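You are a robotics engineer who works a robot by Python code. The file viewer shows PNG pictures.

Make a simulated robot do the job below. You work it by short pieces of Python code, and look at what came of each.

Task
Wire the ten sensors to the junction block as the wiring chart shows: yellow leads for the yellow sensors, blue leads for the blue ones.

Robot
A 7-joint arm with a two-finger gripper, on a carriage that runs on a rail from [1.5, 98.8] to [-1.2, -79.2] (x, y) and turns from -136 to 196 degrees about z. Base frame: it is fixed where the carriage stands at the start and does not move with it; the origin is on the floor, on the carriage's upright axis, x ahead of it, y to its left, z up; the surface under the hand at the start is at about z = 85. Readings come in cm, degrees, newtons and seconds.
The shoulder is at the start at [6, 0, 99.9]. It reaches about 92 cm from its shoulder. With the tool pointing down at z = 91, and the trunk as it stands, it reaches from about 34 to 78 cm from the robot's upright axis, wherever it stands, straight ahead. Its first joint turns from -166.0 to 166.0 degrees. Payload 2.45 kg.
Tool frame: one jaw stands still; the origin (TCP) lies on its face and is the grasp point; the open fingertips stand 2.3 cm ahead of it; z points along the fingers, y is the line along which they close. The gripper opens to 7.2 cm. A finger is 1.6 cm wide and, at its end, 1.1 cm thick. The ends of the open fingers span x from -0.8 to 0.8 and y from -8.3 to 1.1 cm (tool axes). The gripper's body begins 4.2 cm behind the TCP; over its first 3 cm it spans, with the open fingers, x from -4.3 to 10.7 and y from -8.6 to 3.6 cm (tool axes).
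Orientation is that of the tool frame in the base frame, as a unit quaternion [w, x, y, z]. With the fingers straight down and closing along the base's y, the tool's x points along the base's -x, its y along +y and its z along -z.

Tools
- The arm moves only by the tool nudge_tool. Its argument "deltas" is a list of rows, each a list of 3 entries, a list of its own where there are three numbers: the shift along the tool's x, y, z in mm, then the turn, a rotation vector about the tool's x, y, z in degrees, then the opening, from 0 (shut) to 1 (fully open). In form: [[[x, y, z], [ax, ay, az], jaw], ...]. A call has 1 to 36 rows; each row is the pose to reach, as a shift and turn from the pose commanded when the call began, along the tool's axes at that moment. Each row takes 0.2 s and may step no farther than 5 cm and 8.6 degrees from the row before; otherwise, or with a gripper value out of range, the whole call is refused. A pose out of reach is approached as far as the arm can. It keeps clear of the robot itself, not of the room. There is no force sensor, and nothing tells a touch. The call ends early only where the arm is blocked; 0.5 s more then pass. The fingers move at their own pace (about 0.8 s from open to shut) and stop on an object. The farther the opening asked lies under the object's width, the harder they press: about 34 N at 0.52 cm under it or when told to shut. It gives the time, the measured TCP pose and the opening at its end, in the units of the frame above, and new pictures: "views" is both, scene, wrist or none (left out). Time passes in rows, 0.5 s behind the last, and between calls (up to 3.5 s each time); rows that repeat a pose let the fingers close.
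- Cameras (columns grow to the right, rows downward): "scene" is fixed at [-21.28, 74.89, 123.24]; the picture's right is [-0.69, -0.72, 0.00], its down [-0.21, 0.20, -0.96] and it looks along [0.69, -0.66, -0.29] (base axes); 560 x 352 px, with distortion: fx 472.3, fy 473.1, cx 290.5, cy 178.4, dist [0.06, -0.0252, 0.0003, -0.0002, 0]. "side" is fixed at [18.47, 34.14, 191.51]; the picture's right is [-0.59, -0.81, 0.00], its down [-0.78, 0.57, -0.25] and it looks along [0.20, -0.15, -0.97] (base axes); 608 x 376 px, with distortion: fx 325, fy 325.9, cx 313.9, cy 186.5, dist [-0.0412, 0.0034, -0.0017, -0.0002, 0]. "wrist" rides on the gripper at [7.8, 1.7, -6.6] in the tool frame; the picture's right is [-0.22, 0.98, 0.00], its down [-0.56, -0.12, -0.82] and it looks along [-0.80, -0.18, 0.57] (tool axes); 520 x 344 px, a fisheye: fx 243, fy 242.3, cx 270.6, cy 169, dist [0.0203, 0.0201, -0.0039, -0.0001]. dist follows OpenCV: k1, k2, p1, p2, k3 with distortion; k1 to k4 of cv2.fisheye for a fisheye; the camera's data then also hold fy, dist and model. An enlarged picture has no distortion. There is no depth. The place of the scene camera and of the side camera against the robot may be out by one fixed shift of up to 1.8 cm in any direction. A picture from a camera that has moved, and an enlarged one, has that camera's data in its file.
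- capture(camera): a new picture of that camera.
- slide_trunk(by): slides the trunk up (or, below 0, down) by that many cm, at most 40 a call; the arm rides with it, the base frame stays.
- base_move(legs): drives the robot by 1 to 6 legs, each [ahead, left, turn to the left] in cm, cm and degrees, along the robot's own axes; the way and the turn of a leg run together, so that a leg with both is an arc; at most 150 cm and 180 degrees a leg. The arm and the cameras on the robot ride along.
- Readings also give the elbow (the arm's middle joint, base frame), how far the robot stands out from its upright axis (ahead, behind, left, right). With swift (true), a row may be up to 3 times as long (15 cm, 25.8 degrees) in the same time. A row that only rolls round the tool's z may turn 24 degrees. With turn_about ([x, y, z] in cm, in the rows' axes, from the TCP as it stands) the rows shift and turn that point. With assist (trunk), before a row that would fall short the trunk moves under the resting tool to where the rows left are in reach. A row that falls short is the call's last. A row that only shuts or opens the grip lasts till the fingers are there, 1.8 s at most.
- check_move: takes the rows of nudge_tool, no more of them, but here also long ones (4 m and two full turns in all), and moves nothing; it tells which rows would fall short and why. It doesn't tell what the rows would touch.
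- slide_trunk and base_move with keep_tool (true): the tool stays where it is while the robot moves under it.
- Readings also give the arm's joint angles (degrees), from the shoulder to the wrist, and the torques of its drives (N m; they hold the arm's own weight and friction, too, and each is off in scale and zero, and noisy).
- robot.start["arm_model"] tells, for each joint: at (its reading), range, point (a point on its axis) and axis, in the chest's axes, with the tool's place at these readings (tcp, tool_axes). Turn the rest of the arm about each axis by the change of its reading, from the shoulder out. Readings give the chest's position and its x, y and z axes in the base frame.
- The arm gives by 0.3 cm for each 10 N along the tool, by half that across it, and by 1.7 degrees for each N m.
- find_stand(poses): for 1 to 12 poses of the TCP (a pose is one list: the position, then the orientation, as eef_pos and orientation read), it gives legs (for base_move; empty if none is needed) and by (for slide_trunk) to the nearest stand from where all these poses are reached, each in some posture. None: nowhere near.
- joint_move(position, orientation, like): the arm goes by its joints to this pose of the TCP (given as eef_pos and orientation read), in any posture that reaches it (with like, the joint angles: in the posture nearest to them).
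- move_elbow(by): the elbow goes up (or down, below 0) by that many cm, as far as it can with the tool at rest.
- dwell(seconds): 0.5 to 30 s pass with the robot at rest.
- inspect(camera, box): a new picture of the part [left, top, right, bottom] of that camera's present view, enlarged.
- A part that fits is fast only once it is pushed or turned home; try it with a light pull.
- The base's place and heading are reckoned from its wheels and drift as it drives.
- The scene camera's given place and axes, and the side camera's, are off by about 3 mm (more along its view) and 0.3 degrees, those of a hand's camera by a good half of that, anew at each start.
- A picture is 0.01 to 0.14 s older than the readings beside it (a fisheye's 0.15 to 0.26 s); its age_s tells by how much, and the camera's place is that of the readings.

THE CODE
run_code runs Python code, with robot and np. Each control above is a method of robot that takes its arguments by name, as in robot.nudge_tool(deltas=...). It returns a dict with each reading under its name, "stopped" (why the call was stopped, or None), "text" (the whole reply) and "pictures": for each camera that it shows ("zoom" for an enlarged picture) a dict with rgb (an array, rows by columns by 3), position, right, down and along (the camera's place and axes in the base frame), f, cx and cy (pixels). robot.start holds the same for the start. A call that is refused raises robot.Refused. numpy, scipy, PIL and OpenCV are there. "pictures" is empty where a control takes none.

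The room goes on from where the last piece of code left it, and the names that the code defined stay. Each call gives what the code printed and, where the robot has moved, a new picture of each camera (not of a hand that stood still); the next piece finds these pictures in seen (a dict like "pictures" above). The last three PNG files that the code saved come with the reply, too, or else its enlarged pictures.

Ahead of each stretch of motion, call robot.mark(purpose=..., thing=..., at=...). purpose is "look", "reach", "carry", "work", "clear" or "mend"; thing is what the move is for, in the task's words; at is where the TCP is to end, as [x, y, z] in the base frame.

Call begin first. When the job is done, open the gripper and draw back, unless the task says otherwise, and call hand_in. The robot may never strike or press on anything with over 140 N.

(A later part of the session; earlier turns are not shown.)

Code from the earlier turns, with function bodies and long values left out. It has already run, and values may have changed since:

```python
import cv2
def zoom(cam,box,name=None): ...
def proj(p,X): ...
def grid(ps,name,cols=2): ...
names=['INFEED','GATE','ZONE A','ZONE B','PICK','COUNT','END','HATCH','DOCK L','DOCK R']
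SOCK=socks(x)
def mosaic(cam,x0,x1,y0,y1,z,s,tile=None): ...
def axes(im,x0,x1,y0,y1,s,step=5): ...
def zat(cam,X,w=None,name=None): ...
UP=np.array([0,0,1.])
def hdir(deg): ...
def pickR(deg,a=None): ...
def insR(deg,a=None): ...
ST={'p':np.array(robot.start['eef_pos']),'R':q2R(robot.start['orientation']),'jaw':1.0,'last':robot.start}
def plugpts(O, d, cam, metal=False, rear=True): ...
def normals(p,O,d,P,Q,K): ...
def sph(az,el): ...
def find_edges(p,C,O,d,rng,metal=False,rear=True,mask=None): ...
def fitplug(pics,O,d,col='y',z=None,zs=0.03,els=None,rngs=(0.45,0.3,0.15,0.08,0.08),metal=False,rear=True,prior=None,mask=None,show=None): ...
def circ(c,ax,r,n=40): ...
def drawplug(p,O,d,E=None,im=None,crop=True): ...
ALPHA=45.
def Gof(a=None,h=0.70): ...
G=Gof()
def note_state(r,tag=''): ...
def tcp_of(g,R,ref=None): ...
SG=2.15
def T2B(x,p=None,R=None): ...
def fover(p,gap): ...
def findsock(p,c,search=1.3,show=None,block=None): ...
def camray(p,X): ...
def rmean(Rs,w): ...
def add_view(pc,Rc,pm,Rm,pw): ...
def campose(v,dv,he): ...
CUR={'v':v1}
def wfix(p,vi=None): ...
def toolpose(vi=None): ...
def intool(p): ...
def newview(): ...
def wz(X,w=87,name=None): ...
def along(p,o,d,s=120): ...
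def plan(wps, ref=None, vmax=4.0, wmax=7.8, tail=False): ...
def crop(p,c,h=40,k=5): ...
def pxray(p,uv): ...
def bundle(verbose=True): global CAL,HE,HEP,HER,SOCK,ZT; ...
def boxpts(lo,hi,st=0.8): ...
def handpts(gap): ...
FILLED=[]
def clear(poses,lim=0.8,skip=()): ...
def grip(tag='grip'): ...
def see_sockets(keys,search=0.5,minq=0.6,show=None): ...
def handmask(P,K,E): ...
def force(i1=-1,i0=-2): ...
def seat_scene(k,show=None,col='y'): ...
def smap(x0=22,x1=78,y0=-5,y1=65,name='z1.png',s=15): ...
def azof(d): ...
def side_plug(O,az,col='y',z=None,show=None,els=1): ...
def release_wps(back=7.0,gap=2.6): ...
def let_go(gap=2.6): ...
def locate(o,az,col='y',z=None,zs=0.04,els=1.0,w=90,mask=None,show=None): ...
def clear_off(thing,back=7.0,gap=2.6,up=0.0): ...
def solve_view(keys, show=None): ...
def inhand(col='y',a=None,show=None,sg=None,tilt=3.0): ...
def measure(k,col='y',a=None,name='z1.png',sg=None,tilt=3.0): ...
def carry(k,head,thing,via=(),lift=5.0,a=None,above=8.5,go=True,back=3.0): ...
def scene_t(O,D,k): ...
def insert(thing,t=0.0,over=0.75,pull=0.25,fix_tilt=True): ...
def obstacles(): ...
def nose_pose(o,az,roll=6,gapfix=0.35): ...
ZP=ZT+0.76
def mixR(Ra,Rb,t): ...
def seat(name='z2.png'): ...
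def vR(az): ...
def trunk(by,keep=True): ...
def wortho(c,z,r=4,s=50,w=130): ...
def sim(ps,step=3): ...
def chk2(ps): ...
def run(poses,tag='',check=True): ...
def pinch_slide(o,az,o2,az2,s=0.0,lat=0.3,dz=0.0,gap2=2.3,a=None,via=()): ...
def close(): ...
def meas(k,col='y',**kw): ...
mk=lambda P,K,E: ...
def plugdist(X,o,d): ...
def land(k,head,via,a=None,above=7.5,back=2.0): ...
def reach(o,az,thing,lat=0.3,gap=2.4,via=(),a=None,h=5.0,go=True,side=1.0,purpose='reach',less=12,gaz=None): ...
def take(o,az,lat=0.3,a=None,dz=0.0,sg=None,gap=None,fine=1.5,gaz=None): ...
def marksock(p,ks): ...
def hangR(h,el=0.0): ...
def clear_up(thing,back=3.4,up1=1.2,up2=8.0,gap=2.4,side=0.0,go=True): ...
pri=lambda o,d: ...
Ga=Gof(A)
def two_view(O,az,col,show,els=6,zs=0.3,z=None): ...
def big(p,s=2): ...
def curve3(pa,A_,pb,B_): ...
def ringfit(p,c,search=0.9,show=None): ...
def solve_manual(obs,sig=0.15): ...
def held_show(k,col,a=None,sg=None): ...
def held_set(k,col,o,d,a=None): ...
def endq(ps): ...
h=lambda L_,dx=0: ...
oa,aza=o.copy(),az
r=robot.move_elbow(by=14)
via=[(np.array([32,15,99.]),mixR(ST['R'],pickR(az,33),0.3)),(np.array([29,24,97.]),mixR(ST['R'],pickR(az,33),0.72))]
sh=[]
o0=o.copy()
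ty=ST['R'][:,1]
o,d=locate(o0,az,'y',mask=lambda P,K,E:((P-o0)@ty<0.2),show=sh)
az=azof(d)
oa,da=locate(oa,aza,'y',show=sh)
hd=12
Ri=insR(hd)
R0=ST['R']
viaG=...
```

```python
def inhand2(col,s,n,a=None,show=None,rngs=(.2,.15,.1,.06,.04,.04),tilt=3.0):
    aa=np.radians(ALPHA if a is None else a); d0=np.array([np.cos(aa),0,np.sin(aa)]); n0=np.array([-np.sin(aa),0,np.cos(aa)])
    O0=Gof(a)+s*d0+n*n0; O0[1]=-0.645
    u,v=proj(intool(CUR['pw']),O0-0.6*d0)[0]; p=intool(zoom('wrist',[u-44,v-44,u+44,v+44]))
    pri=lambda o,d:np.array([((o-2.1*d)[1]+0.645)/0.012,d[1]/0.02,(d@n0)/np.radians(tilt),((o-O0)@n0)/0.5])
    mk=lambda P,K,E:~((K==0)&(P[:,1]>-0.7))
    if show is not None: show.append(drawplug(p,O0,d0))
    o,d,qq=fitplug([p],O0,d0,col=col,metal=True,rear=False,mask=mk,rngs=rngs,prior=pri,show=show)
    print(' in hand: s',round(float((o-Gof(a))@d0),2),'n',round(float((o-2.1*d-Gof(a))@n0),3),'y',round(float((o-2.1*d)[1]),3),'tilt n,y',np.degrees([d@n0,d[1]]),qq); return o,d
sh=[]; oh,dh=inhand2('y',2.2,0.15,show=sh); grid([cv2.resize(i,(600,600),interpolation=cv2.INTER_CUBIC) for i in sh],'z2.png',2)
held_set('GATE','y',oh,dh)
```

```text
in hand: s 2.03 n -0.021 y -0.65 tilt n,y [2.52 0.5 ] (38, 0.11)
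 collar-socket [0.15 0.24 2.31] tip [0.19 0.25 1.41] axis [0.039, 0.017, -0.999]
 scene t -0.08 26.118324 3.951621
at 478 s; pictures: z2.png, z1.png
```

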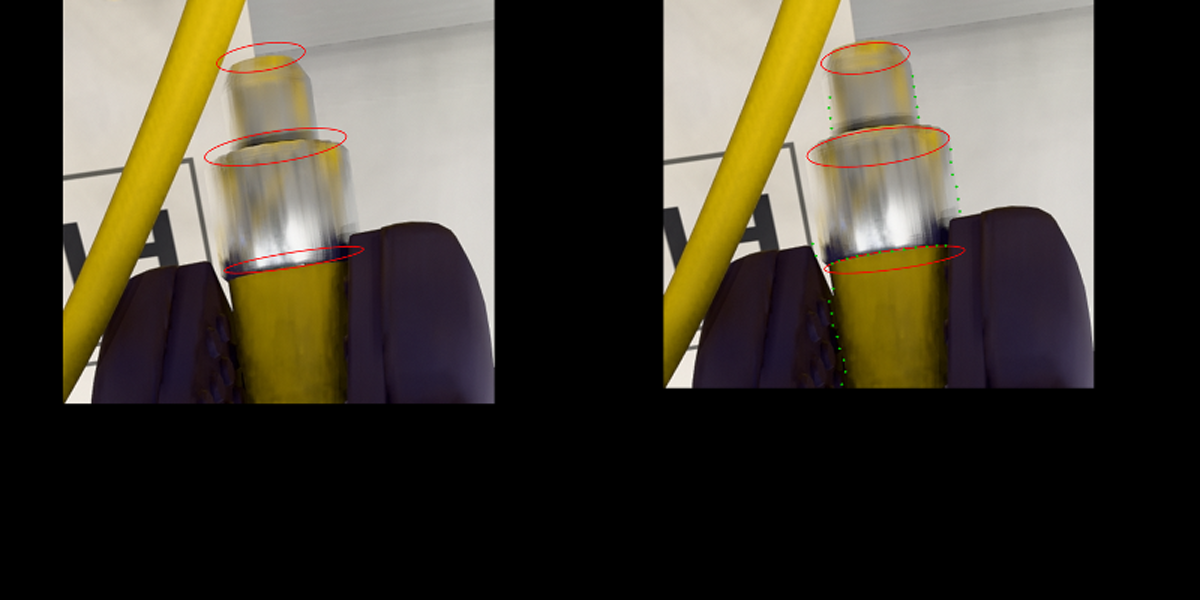

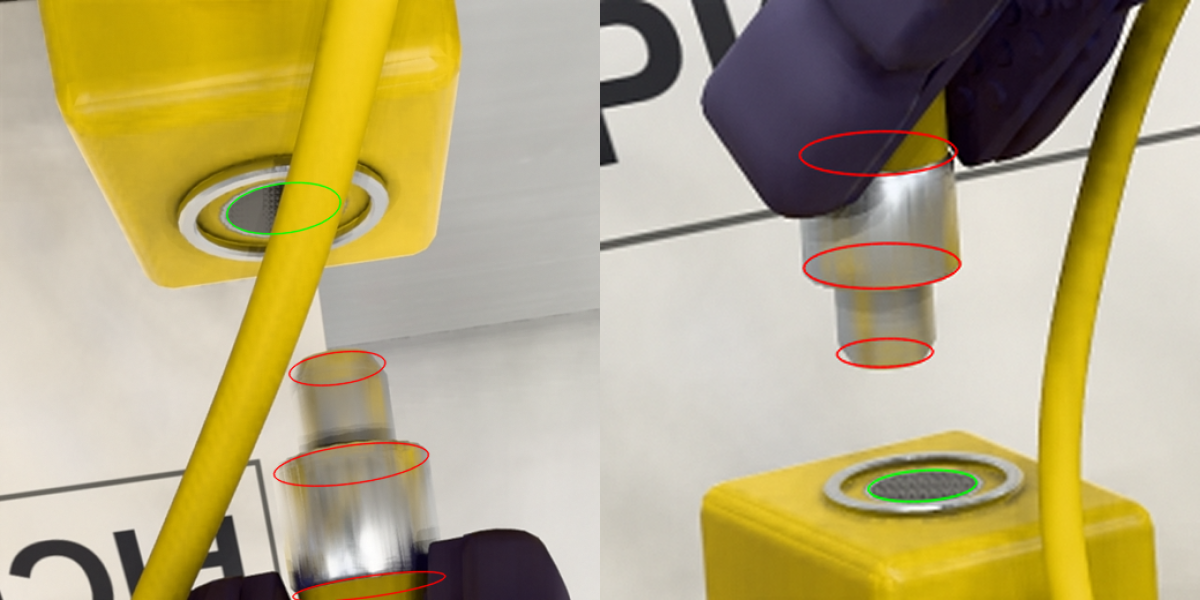

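```python
insert('yellow plug into the GATE sensor',t=-0.06,fix_tilt=False)
```

```text
[insert] t=480.1 stop=None tcp=[64.5  24.96 94.25] dpos=[-0.05  0.21 -0.26] drot=[0.16 0.34 0.13] gap=1.33 q=[-46.  26. -30.  91.   5.  25.  -3.] chestz=81.85
at 480 s; pictures: scene, wrist, side, z2.png
```

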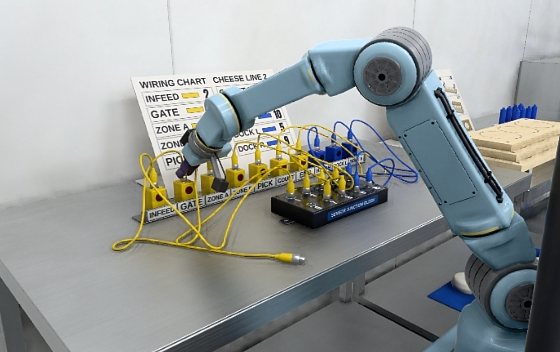

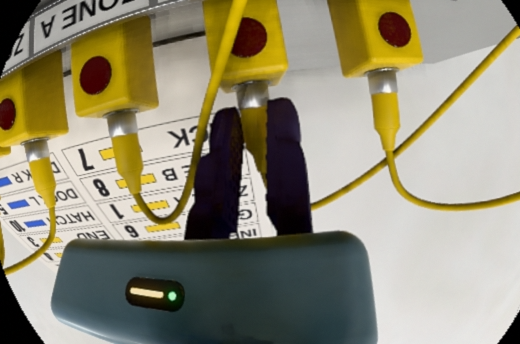

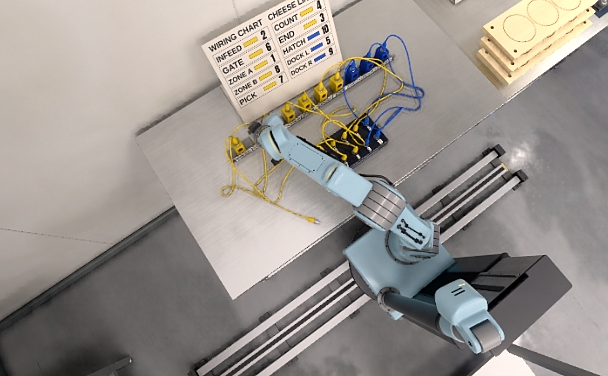

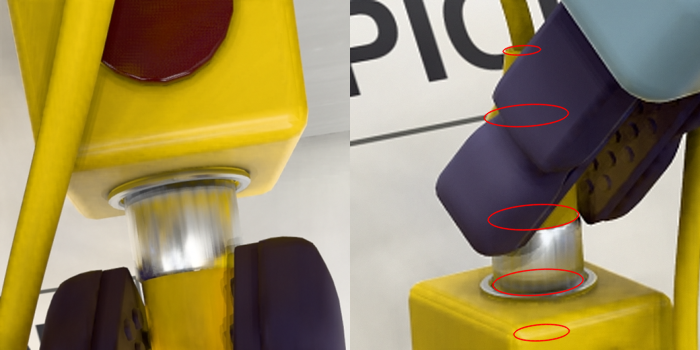

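```python
FILLED.append('GATE')
clear_up('yellow plug in the GATE sensor',back=4.2,up1=0.8,up2=6.5,side=0.0)
smap(22,78,-15,65,'z1.png',12)
im=mosaic('side',24,44,14,36,ZP,30); axes(im,24,44,14,36,30,1).save('z2.png')
```

```text
{}
[clear] t=482.1 stop=None tcp=[ 60.92  24.44 105.43] dpos=[-0.11  0.13  0.08] drot=[0.16 0.34 0.13] gap=2.38 q=[-53.  19. -36.  83.  -6.  43.  -3.] chestz=81.88
at 482 s; pictures: scene, wrist, side, z1.png, z2.png
```

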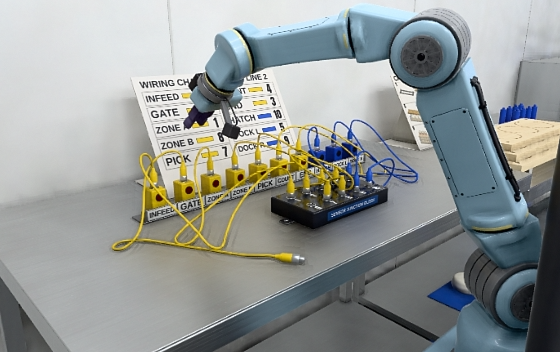

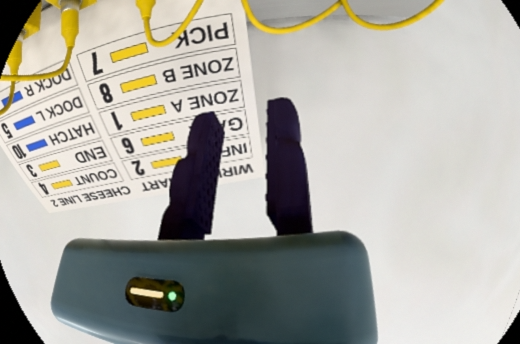

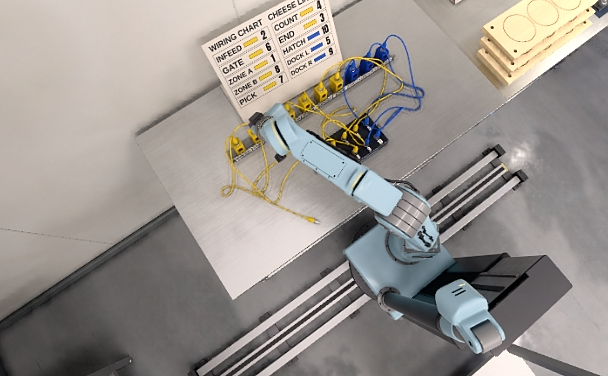

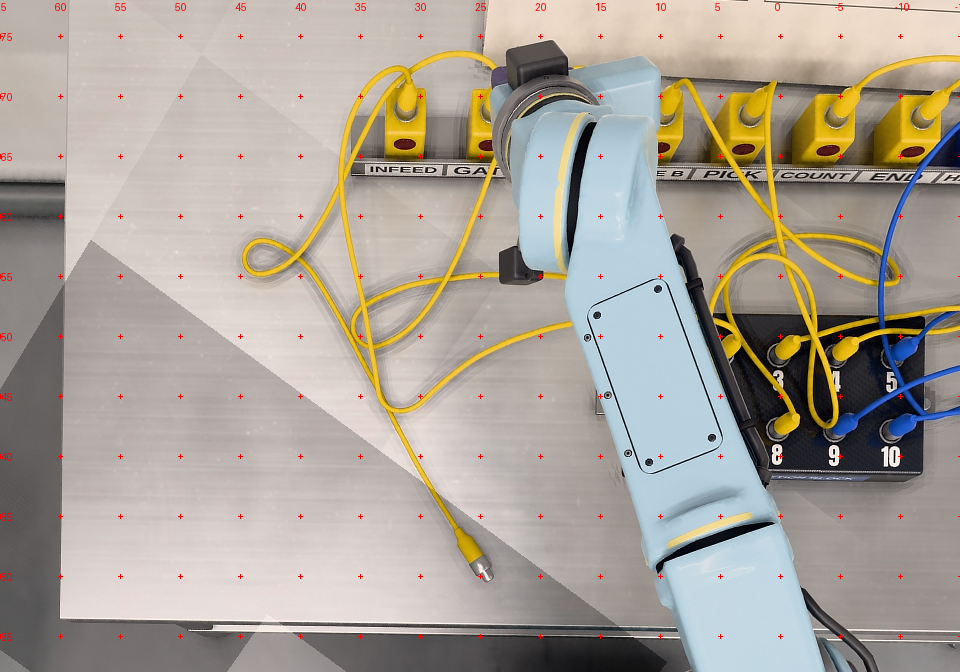

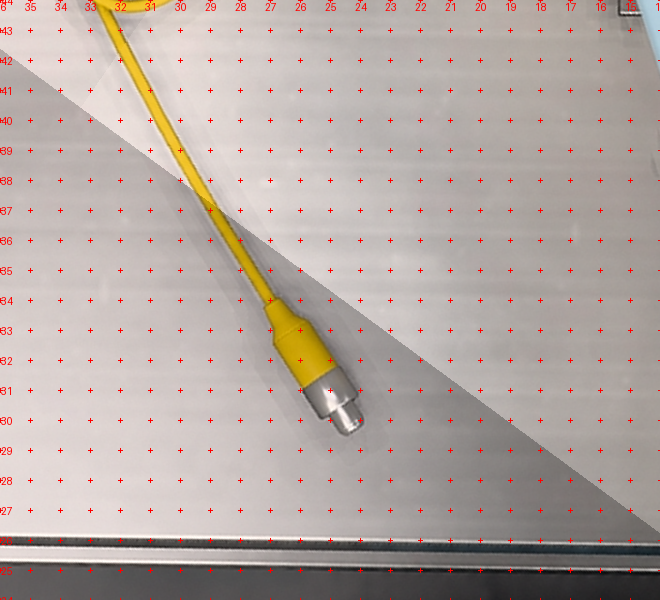

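```python
sh=[]; o,d=side_plug([30.4,24.7],-148,'y',show=sh); az=azof(d)
grid([zat('scene',[46,33,87],70),zat('side',[46,33,86],45),zat('scene',[62,32,95],70),zat('side',[63,33,95],45)],'z1.png',2)
for haz in(az,az+12):
    via=[(np.array([48,26,107.]),mixR(ST['R'],pickR(haz,33),0.4)),(np.array([36,26,101.]),mixR(ST['R'],pickR(haz,33),0.8))]
    ps=reach(o,haz,'x',lat=0.45,gap=2.6,via=via,go=False,side=0.3,gaz=az); print(endq(ps)); chk2(ps)
```

```text
side [30.41 24.68 85.75] -146.9 (49, 0.03)
rows 15 way {} grasp {}
(array([-60.,  27., -24.,  95., -39., 134., -51.]), np.float64(0.0), 14.0)
every row is in reach
rows 16 way {} grasp {}
(array([-63.,  27., -24.,  95., -44., 134., -58.]), np.float64(0.0), 13.0)
every row is in reach
at 482 s; pictures: scene, wrist, side, z1.png
```

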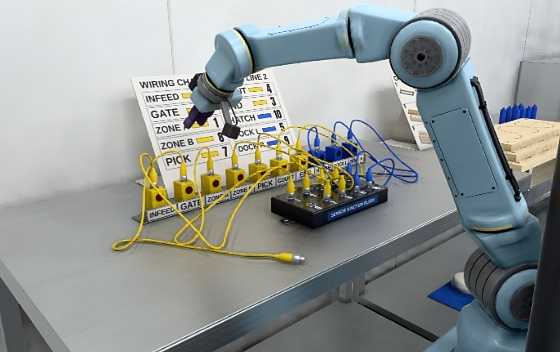

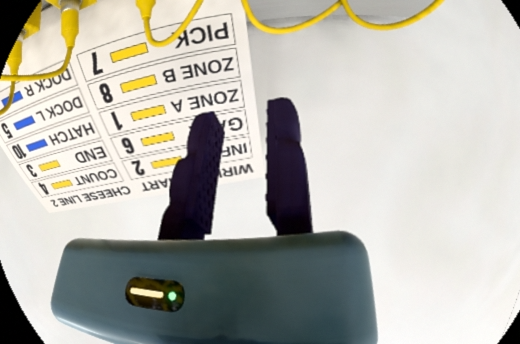

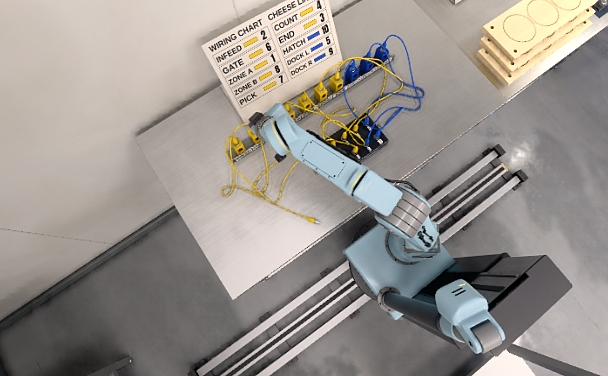

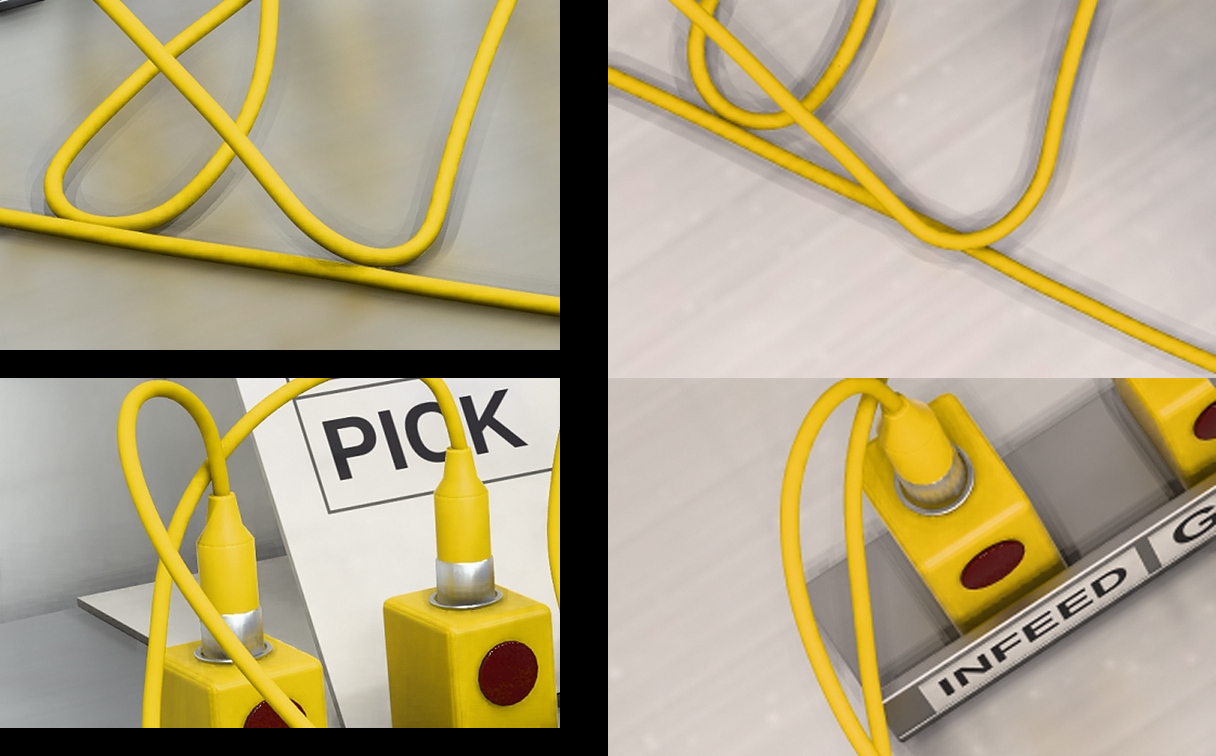

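```python
haz=az+4
via=[(np.array([48,26,107.]),mixR(ST['R'],pickR(haz,33),0.4)),(np.array([36,26,101.]),mixR(ST['R'],pickR(haz,33),0.8))]
reach(o,haz,'free plug of the GATE lead',lat=0.4,gap=2.5,via=via,side=0.0,gaz=az)
sh=[]; o0=o.copy(); ty=ST['R'][:,1]
o,d=locate(o0,az,'y',mask=lambda P,K,E:((P-o0)@ty<0.2),show=sh); az=azof(d); grid(sh,'z1.png',1)
```

```text
rows 16 way {} grasp {}
[reach] t=485.6 stop=None tcp=[32.37 27.39 92.35] dpos=[-0.01 -0.01  0.11] drot=[ 0.21 -0.18 -0.22] gap=2.38 q=[-61.  26. -24.  94. -43. 137. -55.] chestz=81.85
wrist [30.44 24.57 85.74] -146.7 el -0.3 (26, 0.08) moved [ 0.02 -0.11 -0.01]
at 486 s; pictures: scene, wrist, side, z1.png
```

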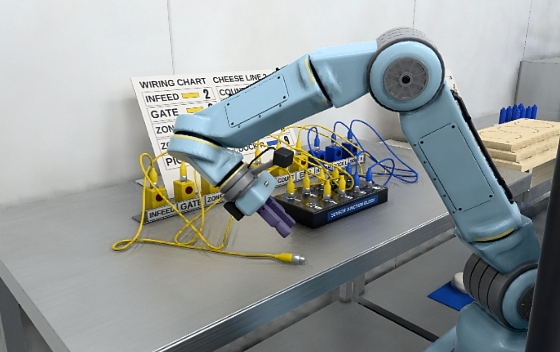

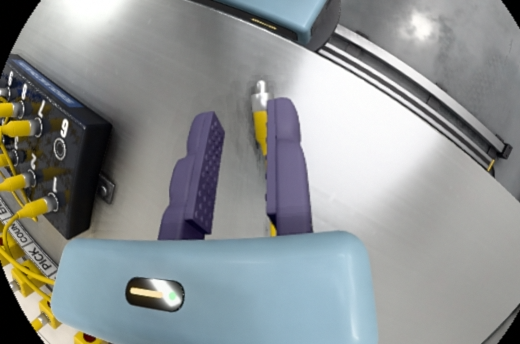

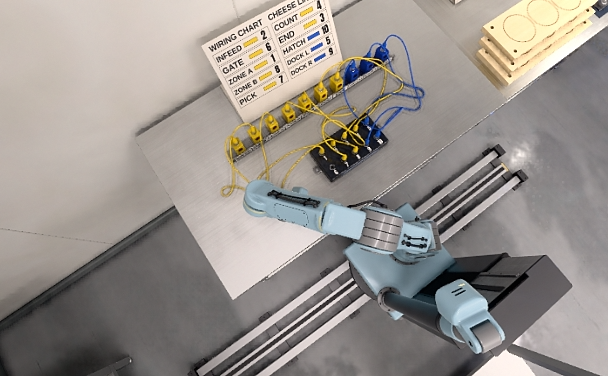

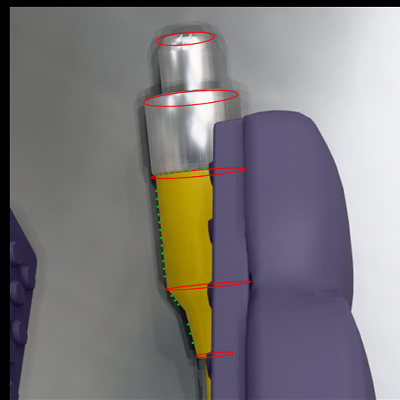

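```python
take(o,haz,lat=0.4,gaz=az)
g=ST['p']+ST['R']@Ga; R0=ST['R']; Ri=insR(0)
robot.mark(purpose='carry',thing='GATE lead to port 6',at=tcp_of(SOCK[6]+[0,0,SG],Ri,Ga))
via=[(g+[-0.8,1.8,4],R0,None,2.2),(np.array([34,25,97.5]),mixR(R0,Ri,0.3),None,2.8),(np.array([38.5,16,98.]),mixR(R0,Ri,0.72),None,2.8)]
land(6,0,via,above=7.0,back=0.3)
meas(6,'y')
```

```text
take {}
[take] t=487.9 stop=None tcp=[32.38 27.46 87.46] dpos=[-0.02  0.16  0.22] drot=[ 0.21 -0.18 -0.22] gap=1.31 q=[-63.  30. -27.  98. -33. 125. -50.] chestz=81.9
rows 19 way {} seated {('mov', 'plug7'): (0.65, 0)}
[carry] t=492.0 stop=None tcp=[40.41 11.26 94.19] dpos=[0.05 0.18 0.19] drot=[0.11 0.23 0.04] gap=1.31 q=[-59. -13. -26. 136. -74.  35.  73.] chestz=81.88
 sock 6 [-0.2   0.07  0.  ] 0.516 1.0 used
 view dv [ 0.02 -0.03  0.07 -0.01 -0.01 -0.  ] true-cmd [0.08 0.06 0.17] res 1.0
 in hand: s 2.08 n -0.044 y -0.64 tilt n,y [0.27 0.3 ] (45, 0.1)
 collar-socket [0.14 0.16 2.39] tip [0.14 0.17 1.49] axis [0.002, 0.006, -1.0]
 scene t 0.02 17.1 6.7
at 492 s; pictures: scene, wrist, side, z1.png
```

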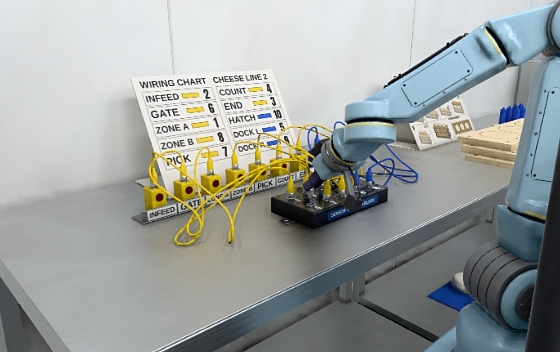

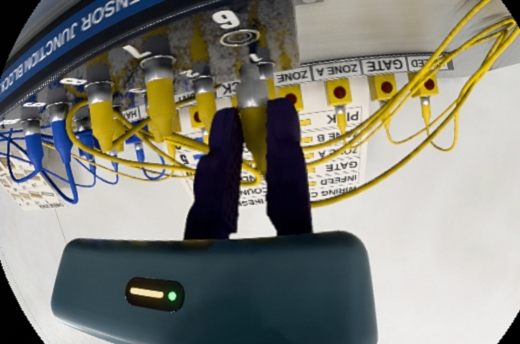

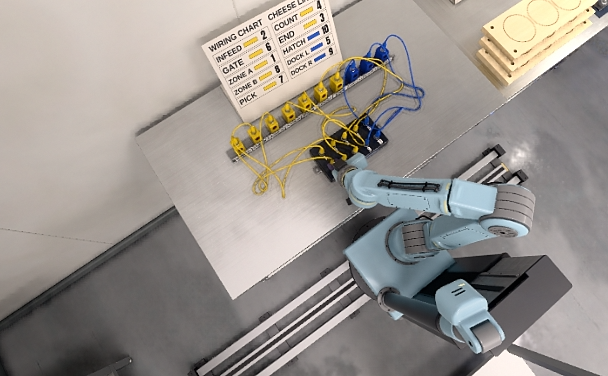

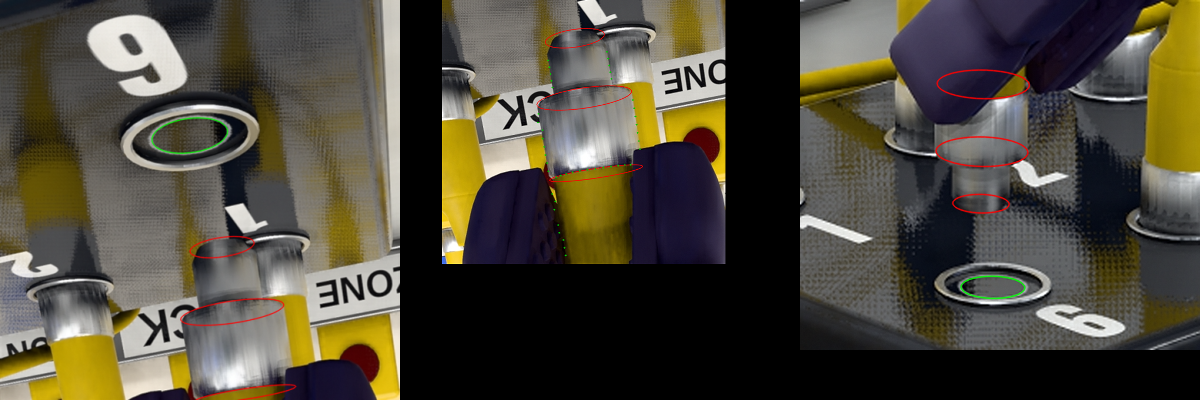

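```python
insert('GATE lead into port 6',t=0.02)
```

```text
[insert] t=494.8 stop=None tcp=[40.11 11.12 91.96] dpos=[-0.09  0.21  0.1 ] drot=[ 0.26  0.69 -0.02] gap=1.31 q=[-57. -11. -25. 140. -79.  31.  81.] chestz=81.86
at 495 s; pictures: scene, wrist, side, z2.png
```

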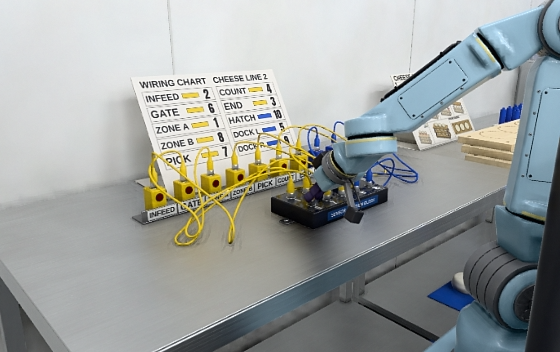

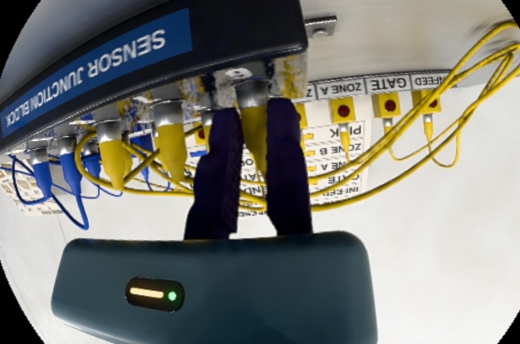

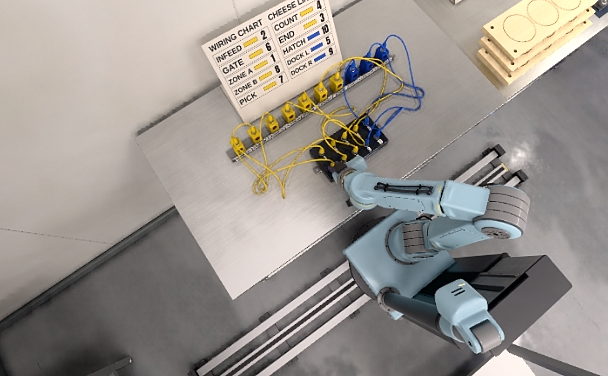

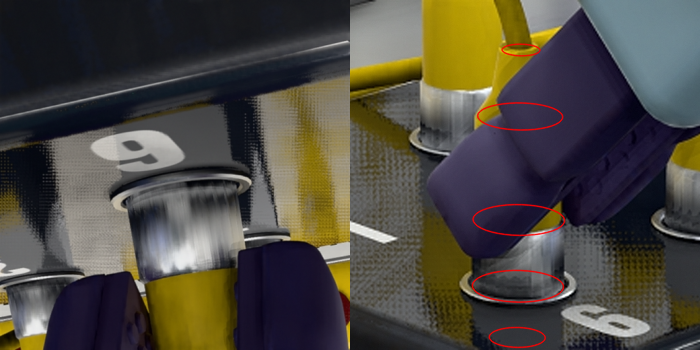

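```python
FILLED.append(6)
R0=ST['R']; g=ST['p']+R0@G; b=g+R0[:,1]*0.3-R0[:,2]*6+[0,0,0.8]; b2=np.array([33.5,9,112.])
lg=let_go(2.2); sv=dict(ST); ST['p'],ST['R'],ST['jaw']=lg[-1]
ps=plan([(b,R0,None,2.5),(b+[-1.5,0,5],R0,None,3.5),(b2,R0,7.2,3.5)],tail=True); ST.update(sv)
print(clear(ps[2:],1.0)); assert chk2(lg+ps)
robot.mark(purpose='clear',thing='yellow plug in port 6',at=tcp_of(b2,R0)); run(lg+ps,'clear',check=False)
ims=[]
for k in names+list(range(1,11)):
    p=zat('scene',SOCK[k]+[0,0,1.2],45); im=p['rgb'].copy()
    for z in(0.02,1.12): cv2.polylines(im,[(proj(p,circ(SOCK[k]+[0,0,z],UP,0.75))*16).astype(np.int32)],False,(255,0,0),1,cv2.LINE_AA,4)
    u,v=proj(p,SOCK[k]+[0,0,1.0])[0].astype(int); im=np.pad(im,((150,150),(150,150),(0,0)))[v+150-120:v+150+120,u+150-110:u+150+110].copy(); cv2.putText(im,str(k),(4,18),0,0.6,(0,255,0),2); ims.append(im)
grid(ims[:10],'z1.png',5); grid(ims[10:],'z2.png',5)
smap(24,78,-45,48,'z3.png',14)
```

```text
{}
every row is in reach
[clear] t=497.4 stop=None tcp=[ 32.04   9.86 113.21] dpos=[0.03 0.13 0.15] drot=[-0.13  0.23  0.32] gap=7.19 q=[-62. -29. -12. 113. -65.  81.  34.] chestz=81.94
at 497 s; pictures: scene, wrist, side, z1.png, z2.png, z3.png
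```

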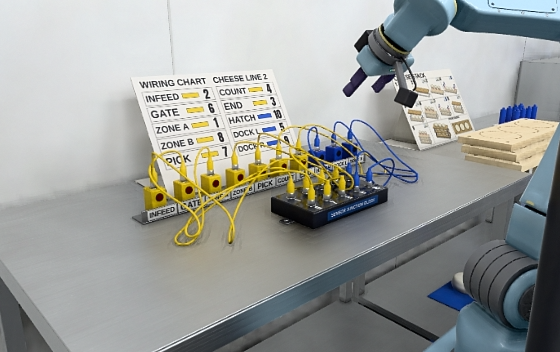

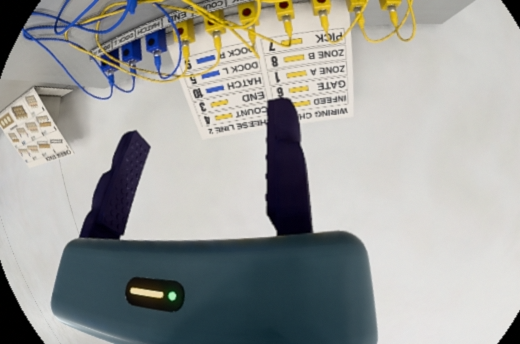

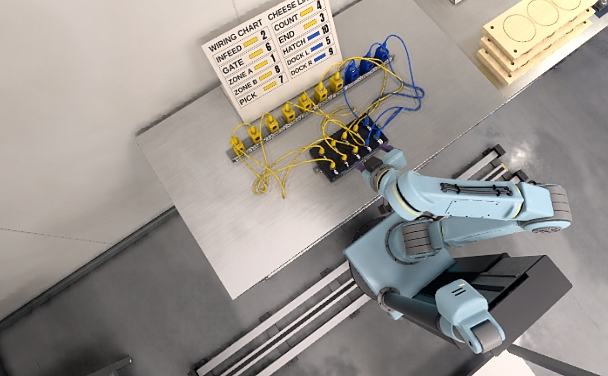

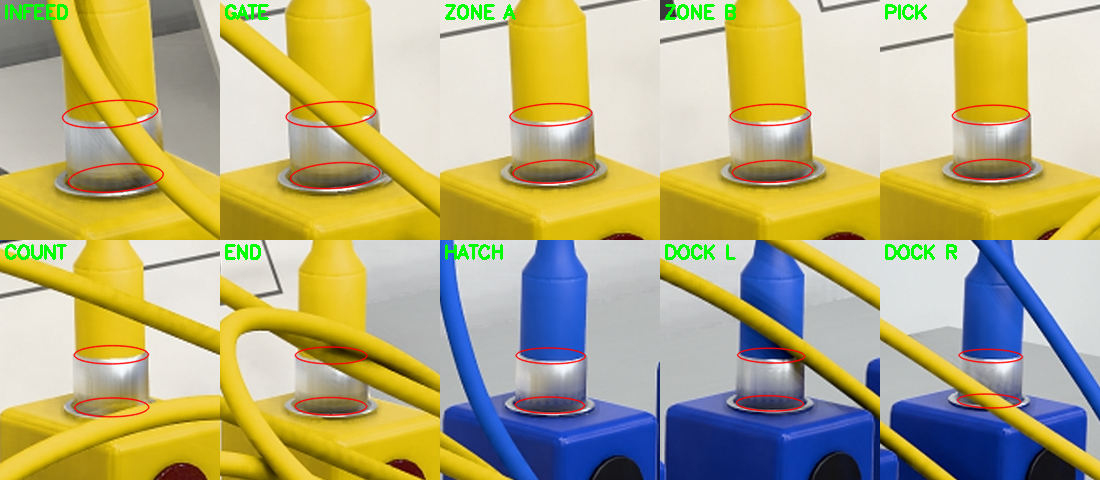

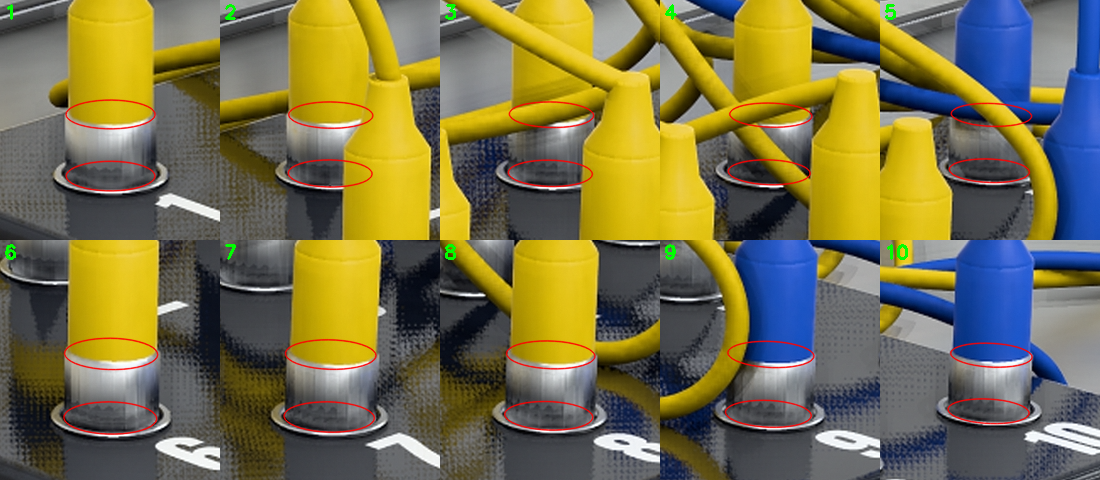

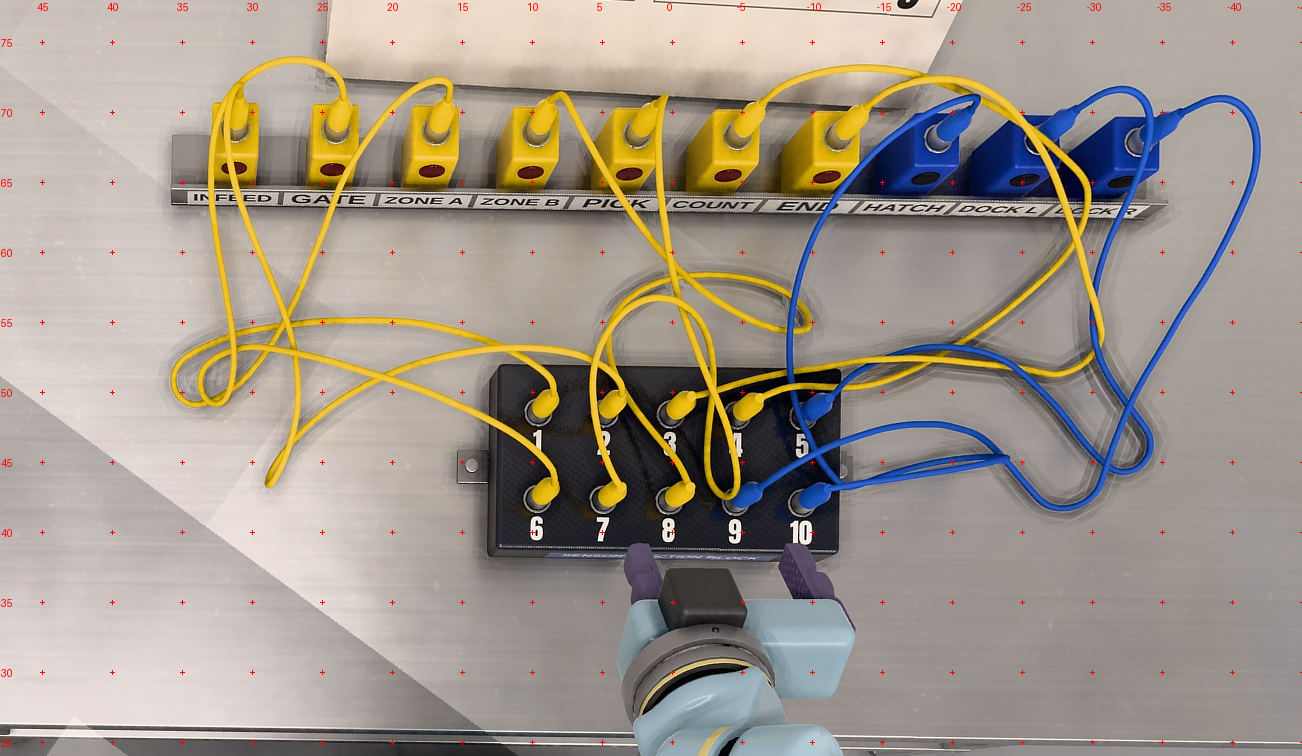

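```python
a=zoom('side',[195,0,345,125]); b=zoom('scene',[125,62,300,185]); grid([a,b],'z1.png',2)
```

```text
at 497 s; pictures: z1.png
```

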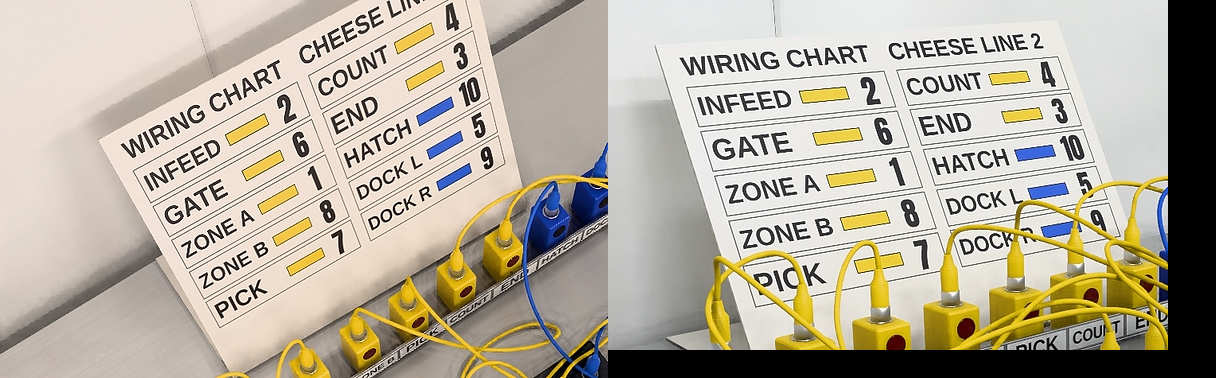

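Request:
hand_in()

```text
Handed in.
```

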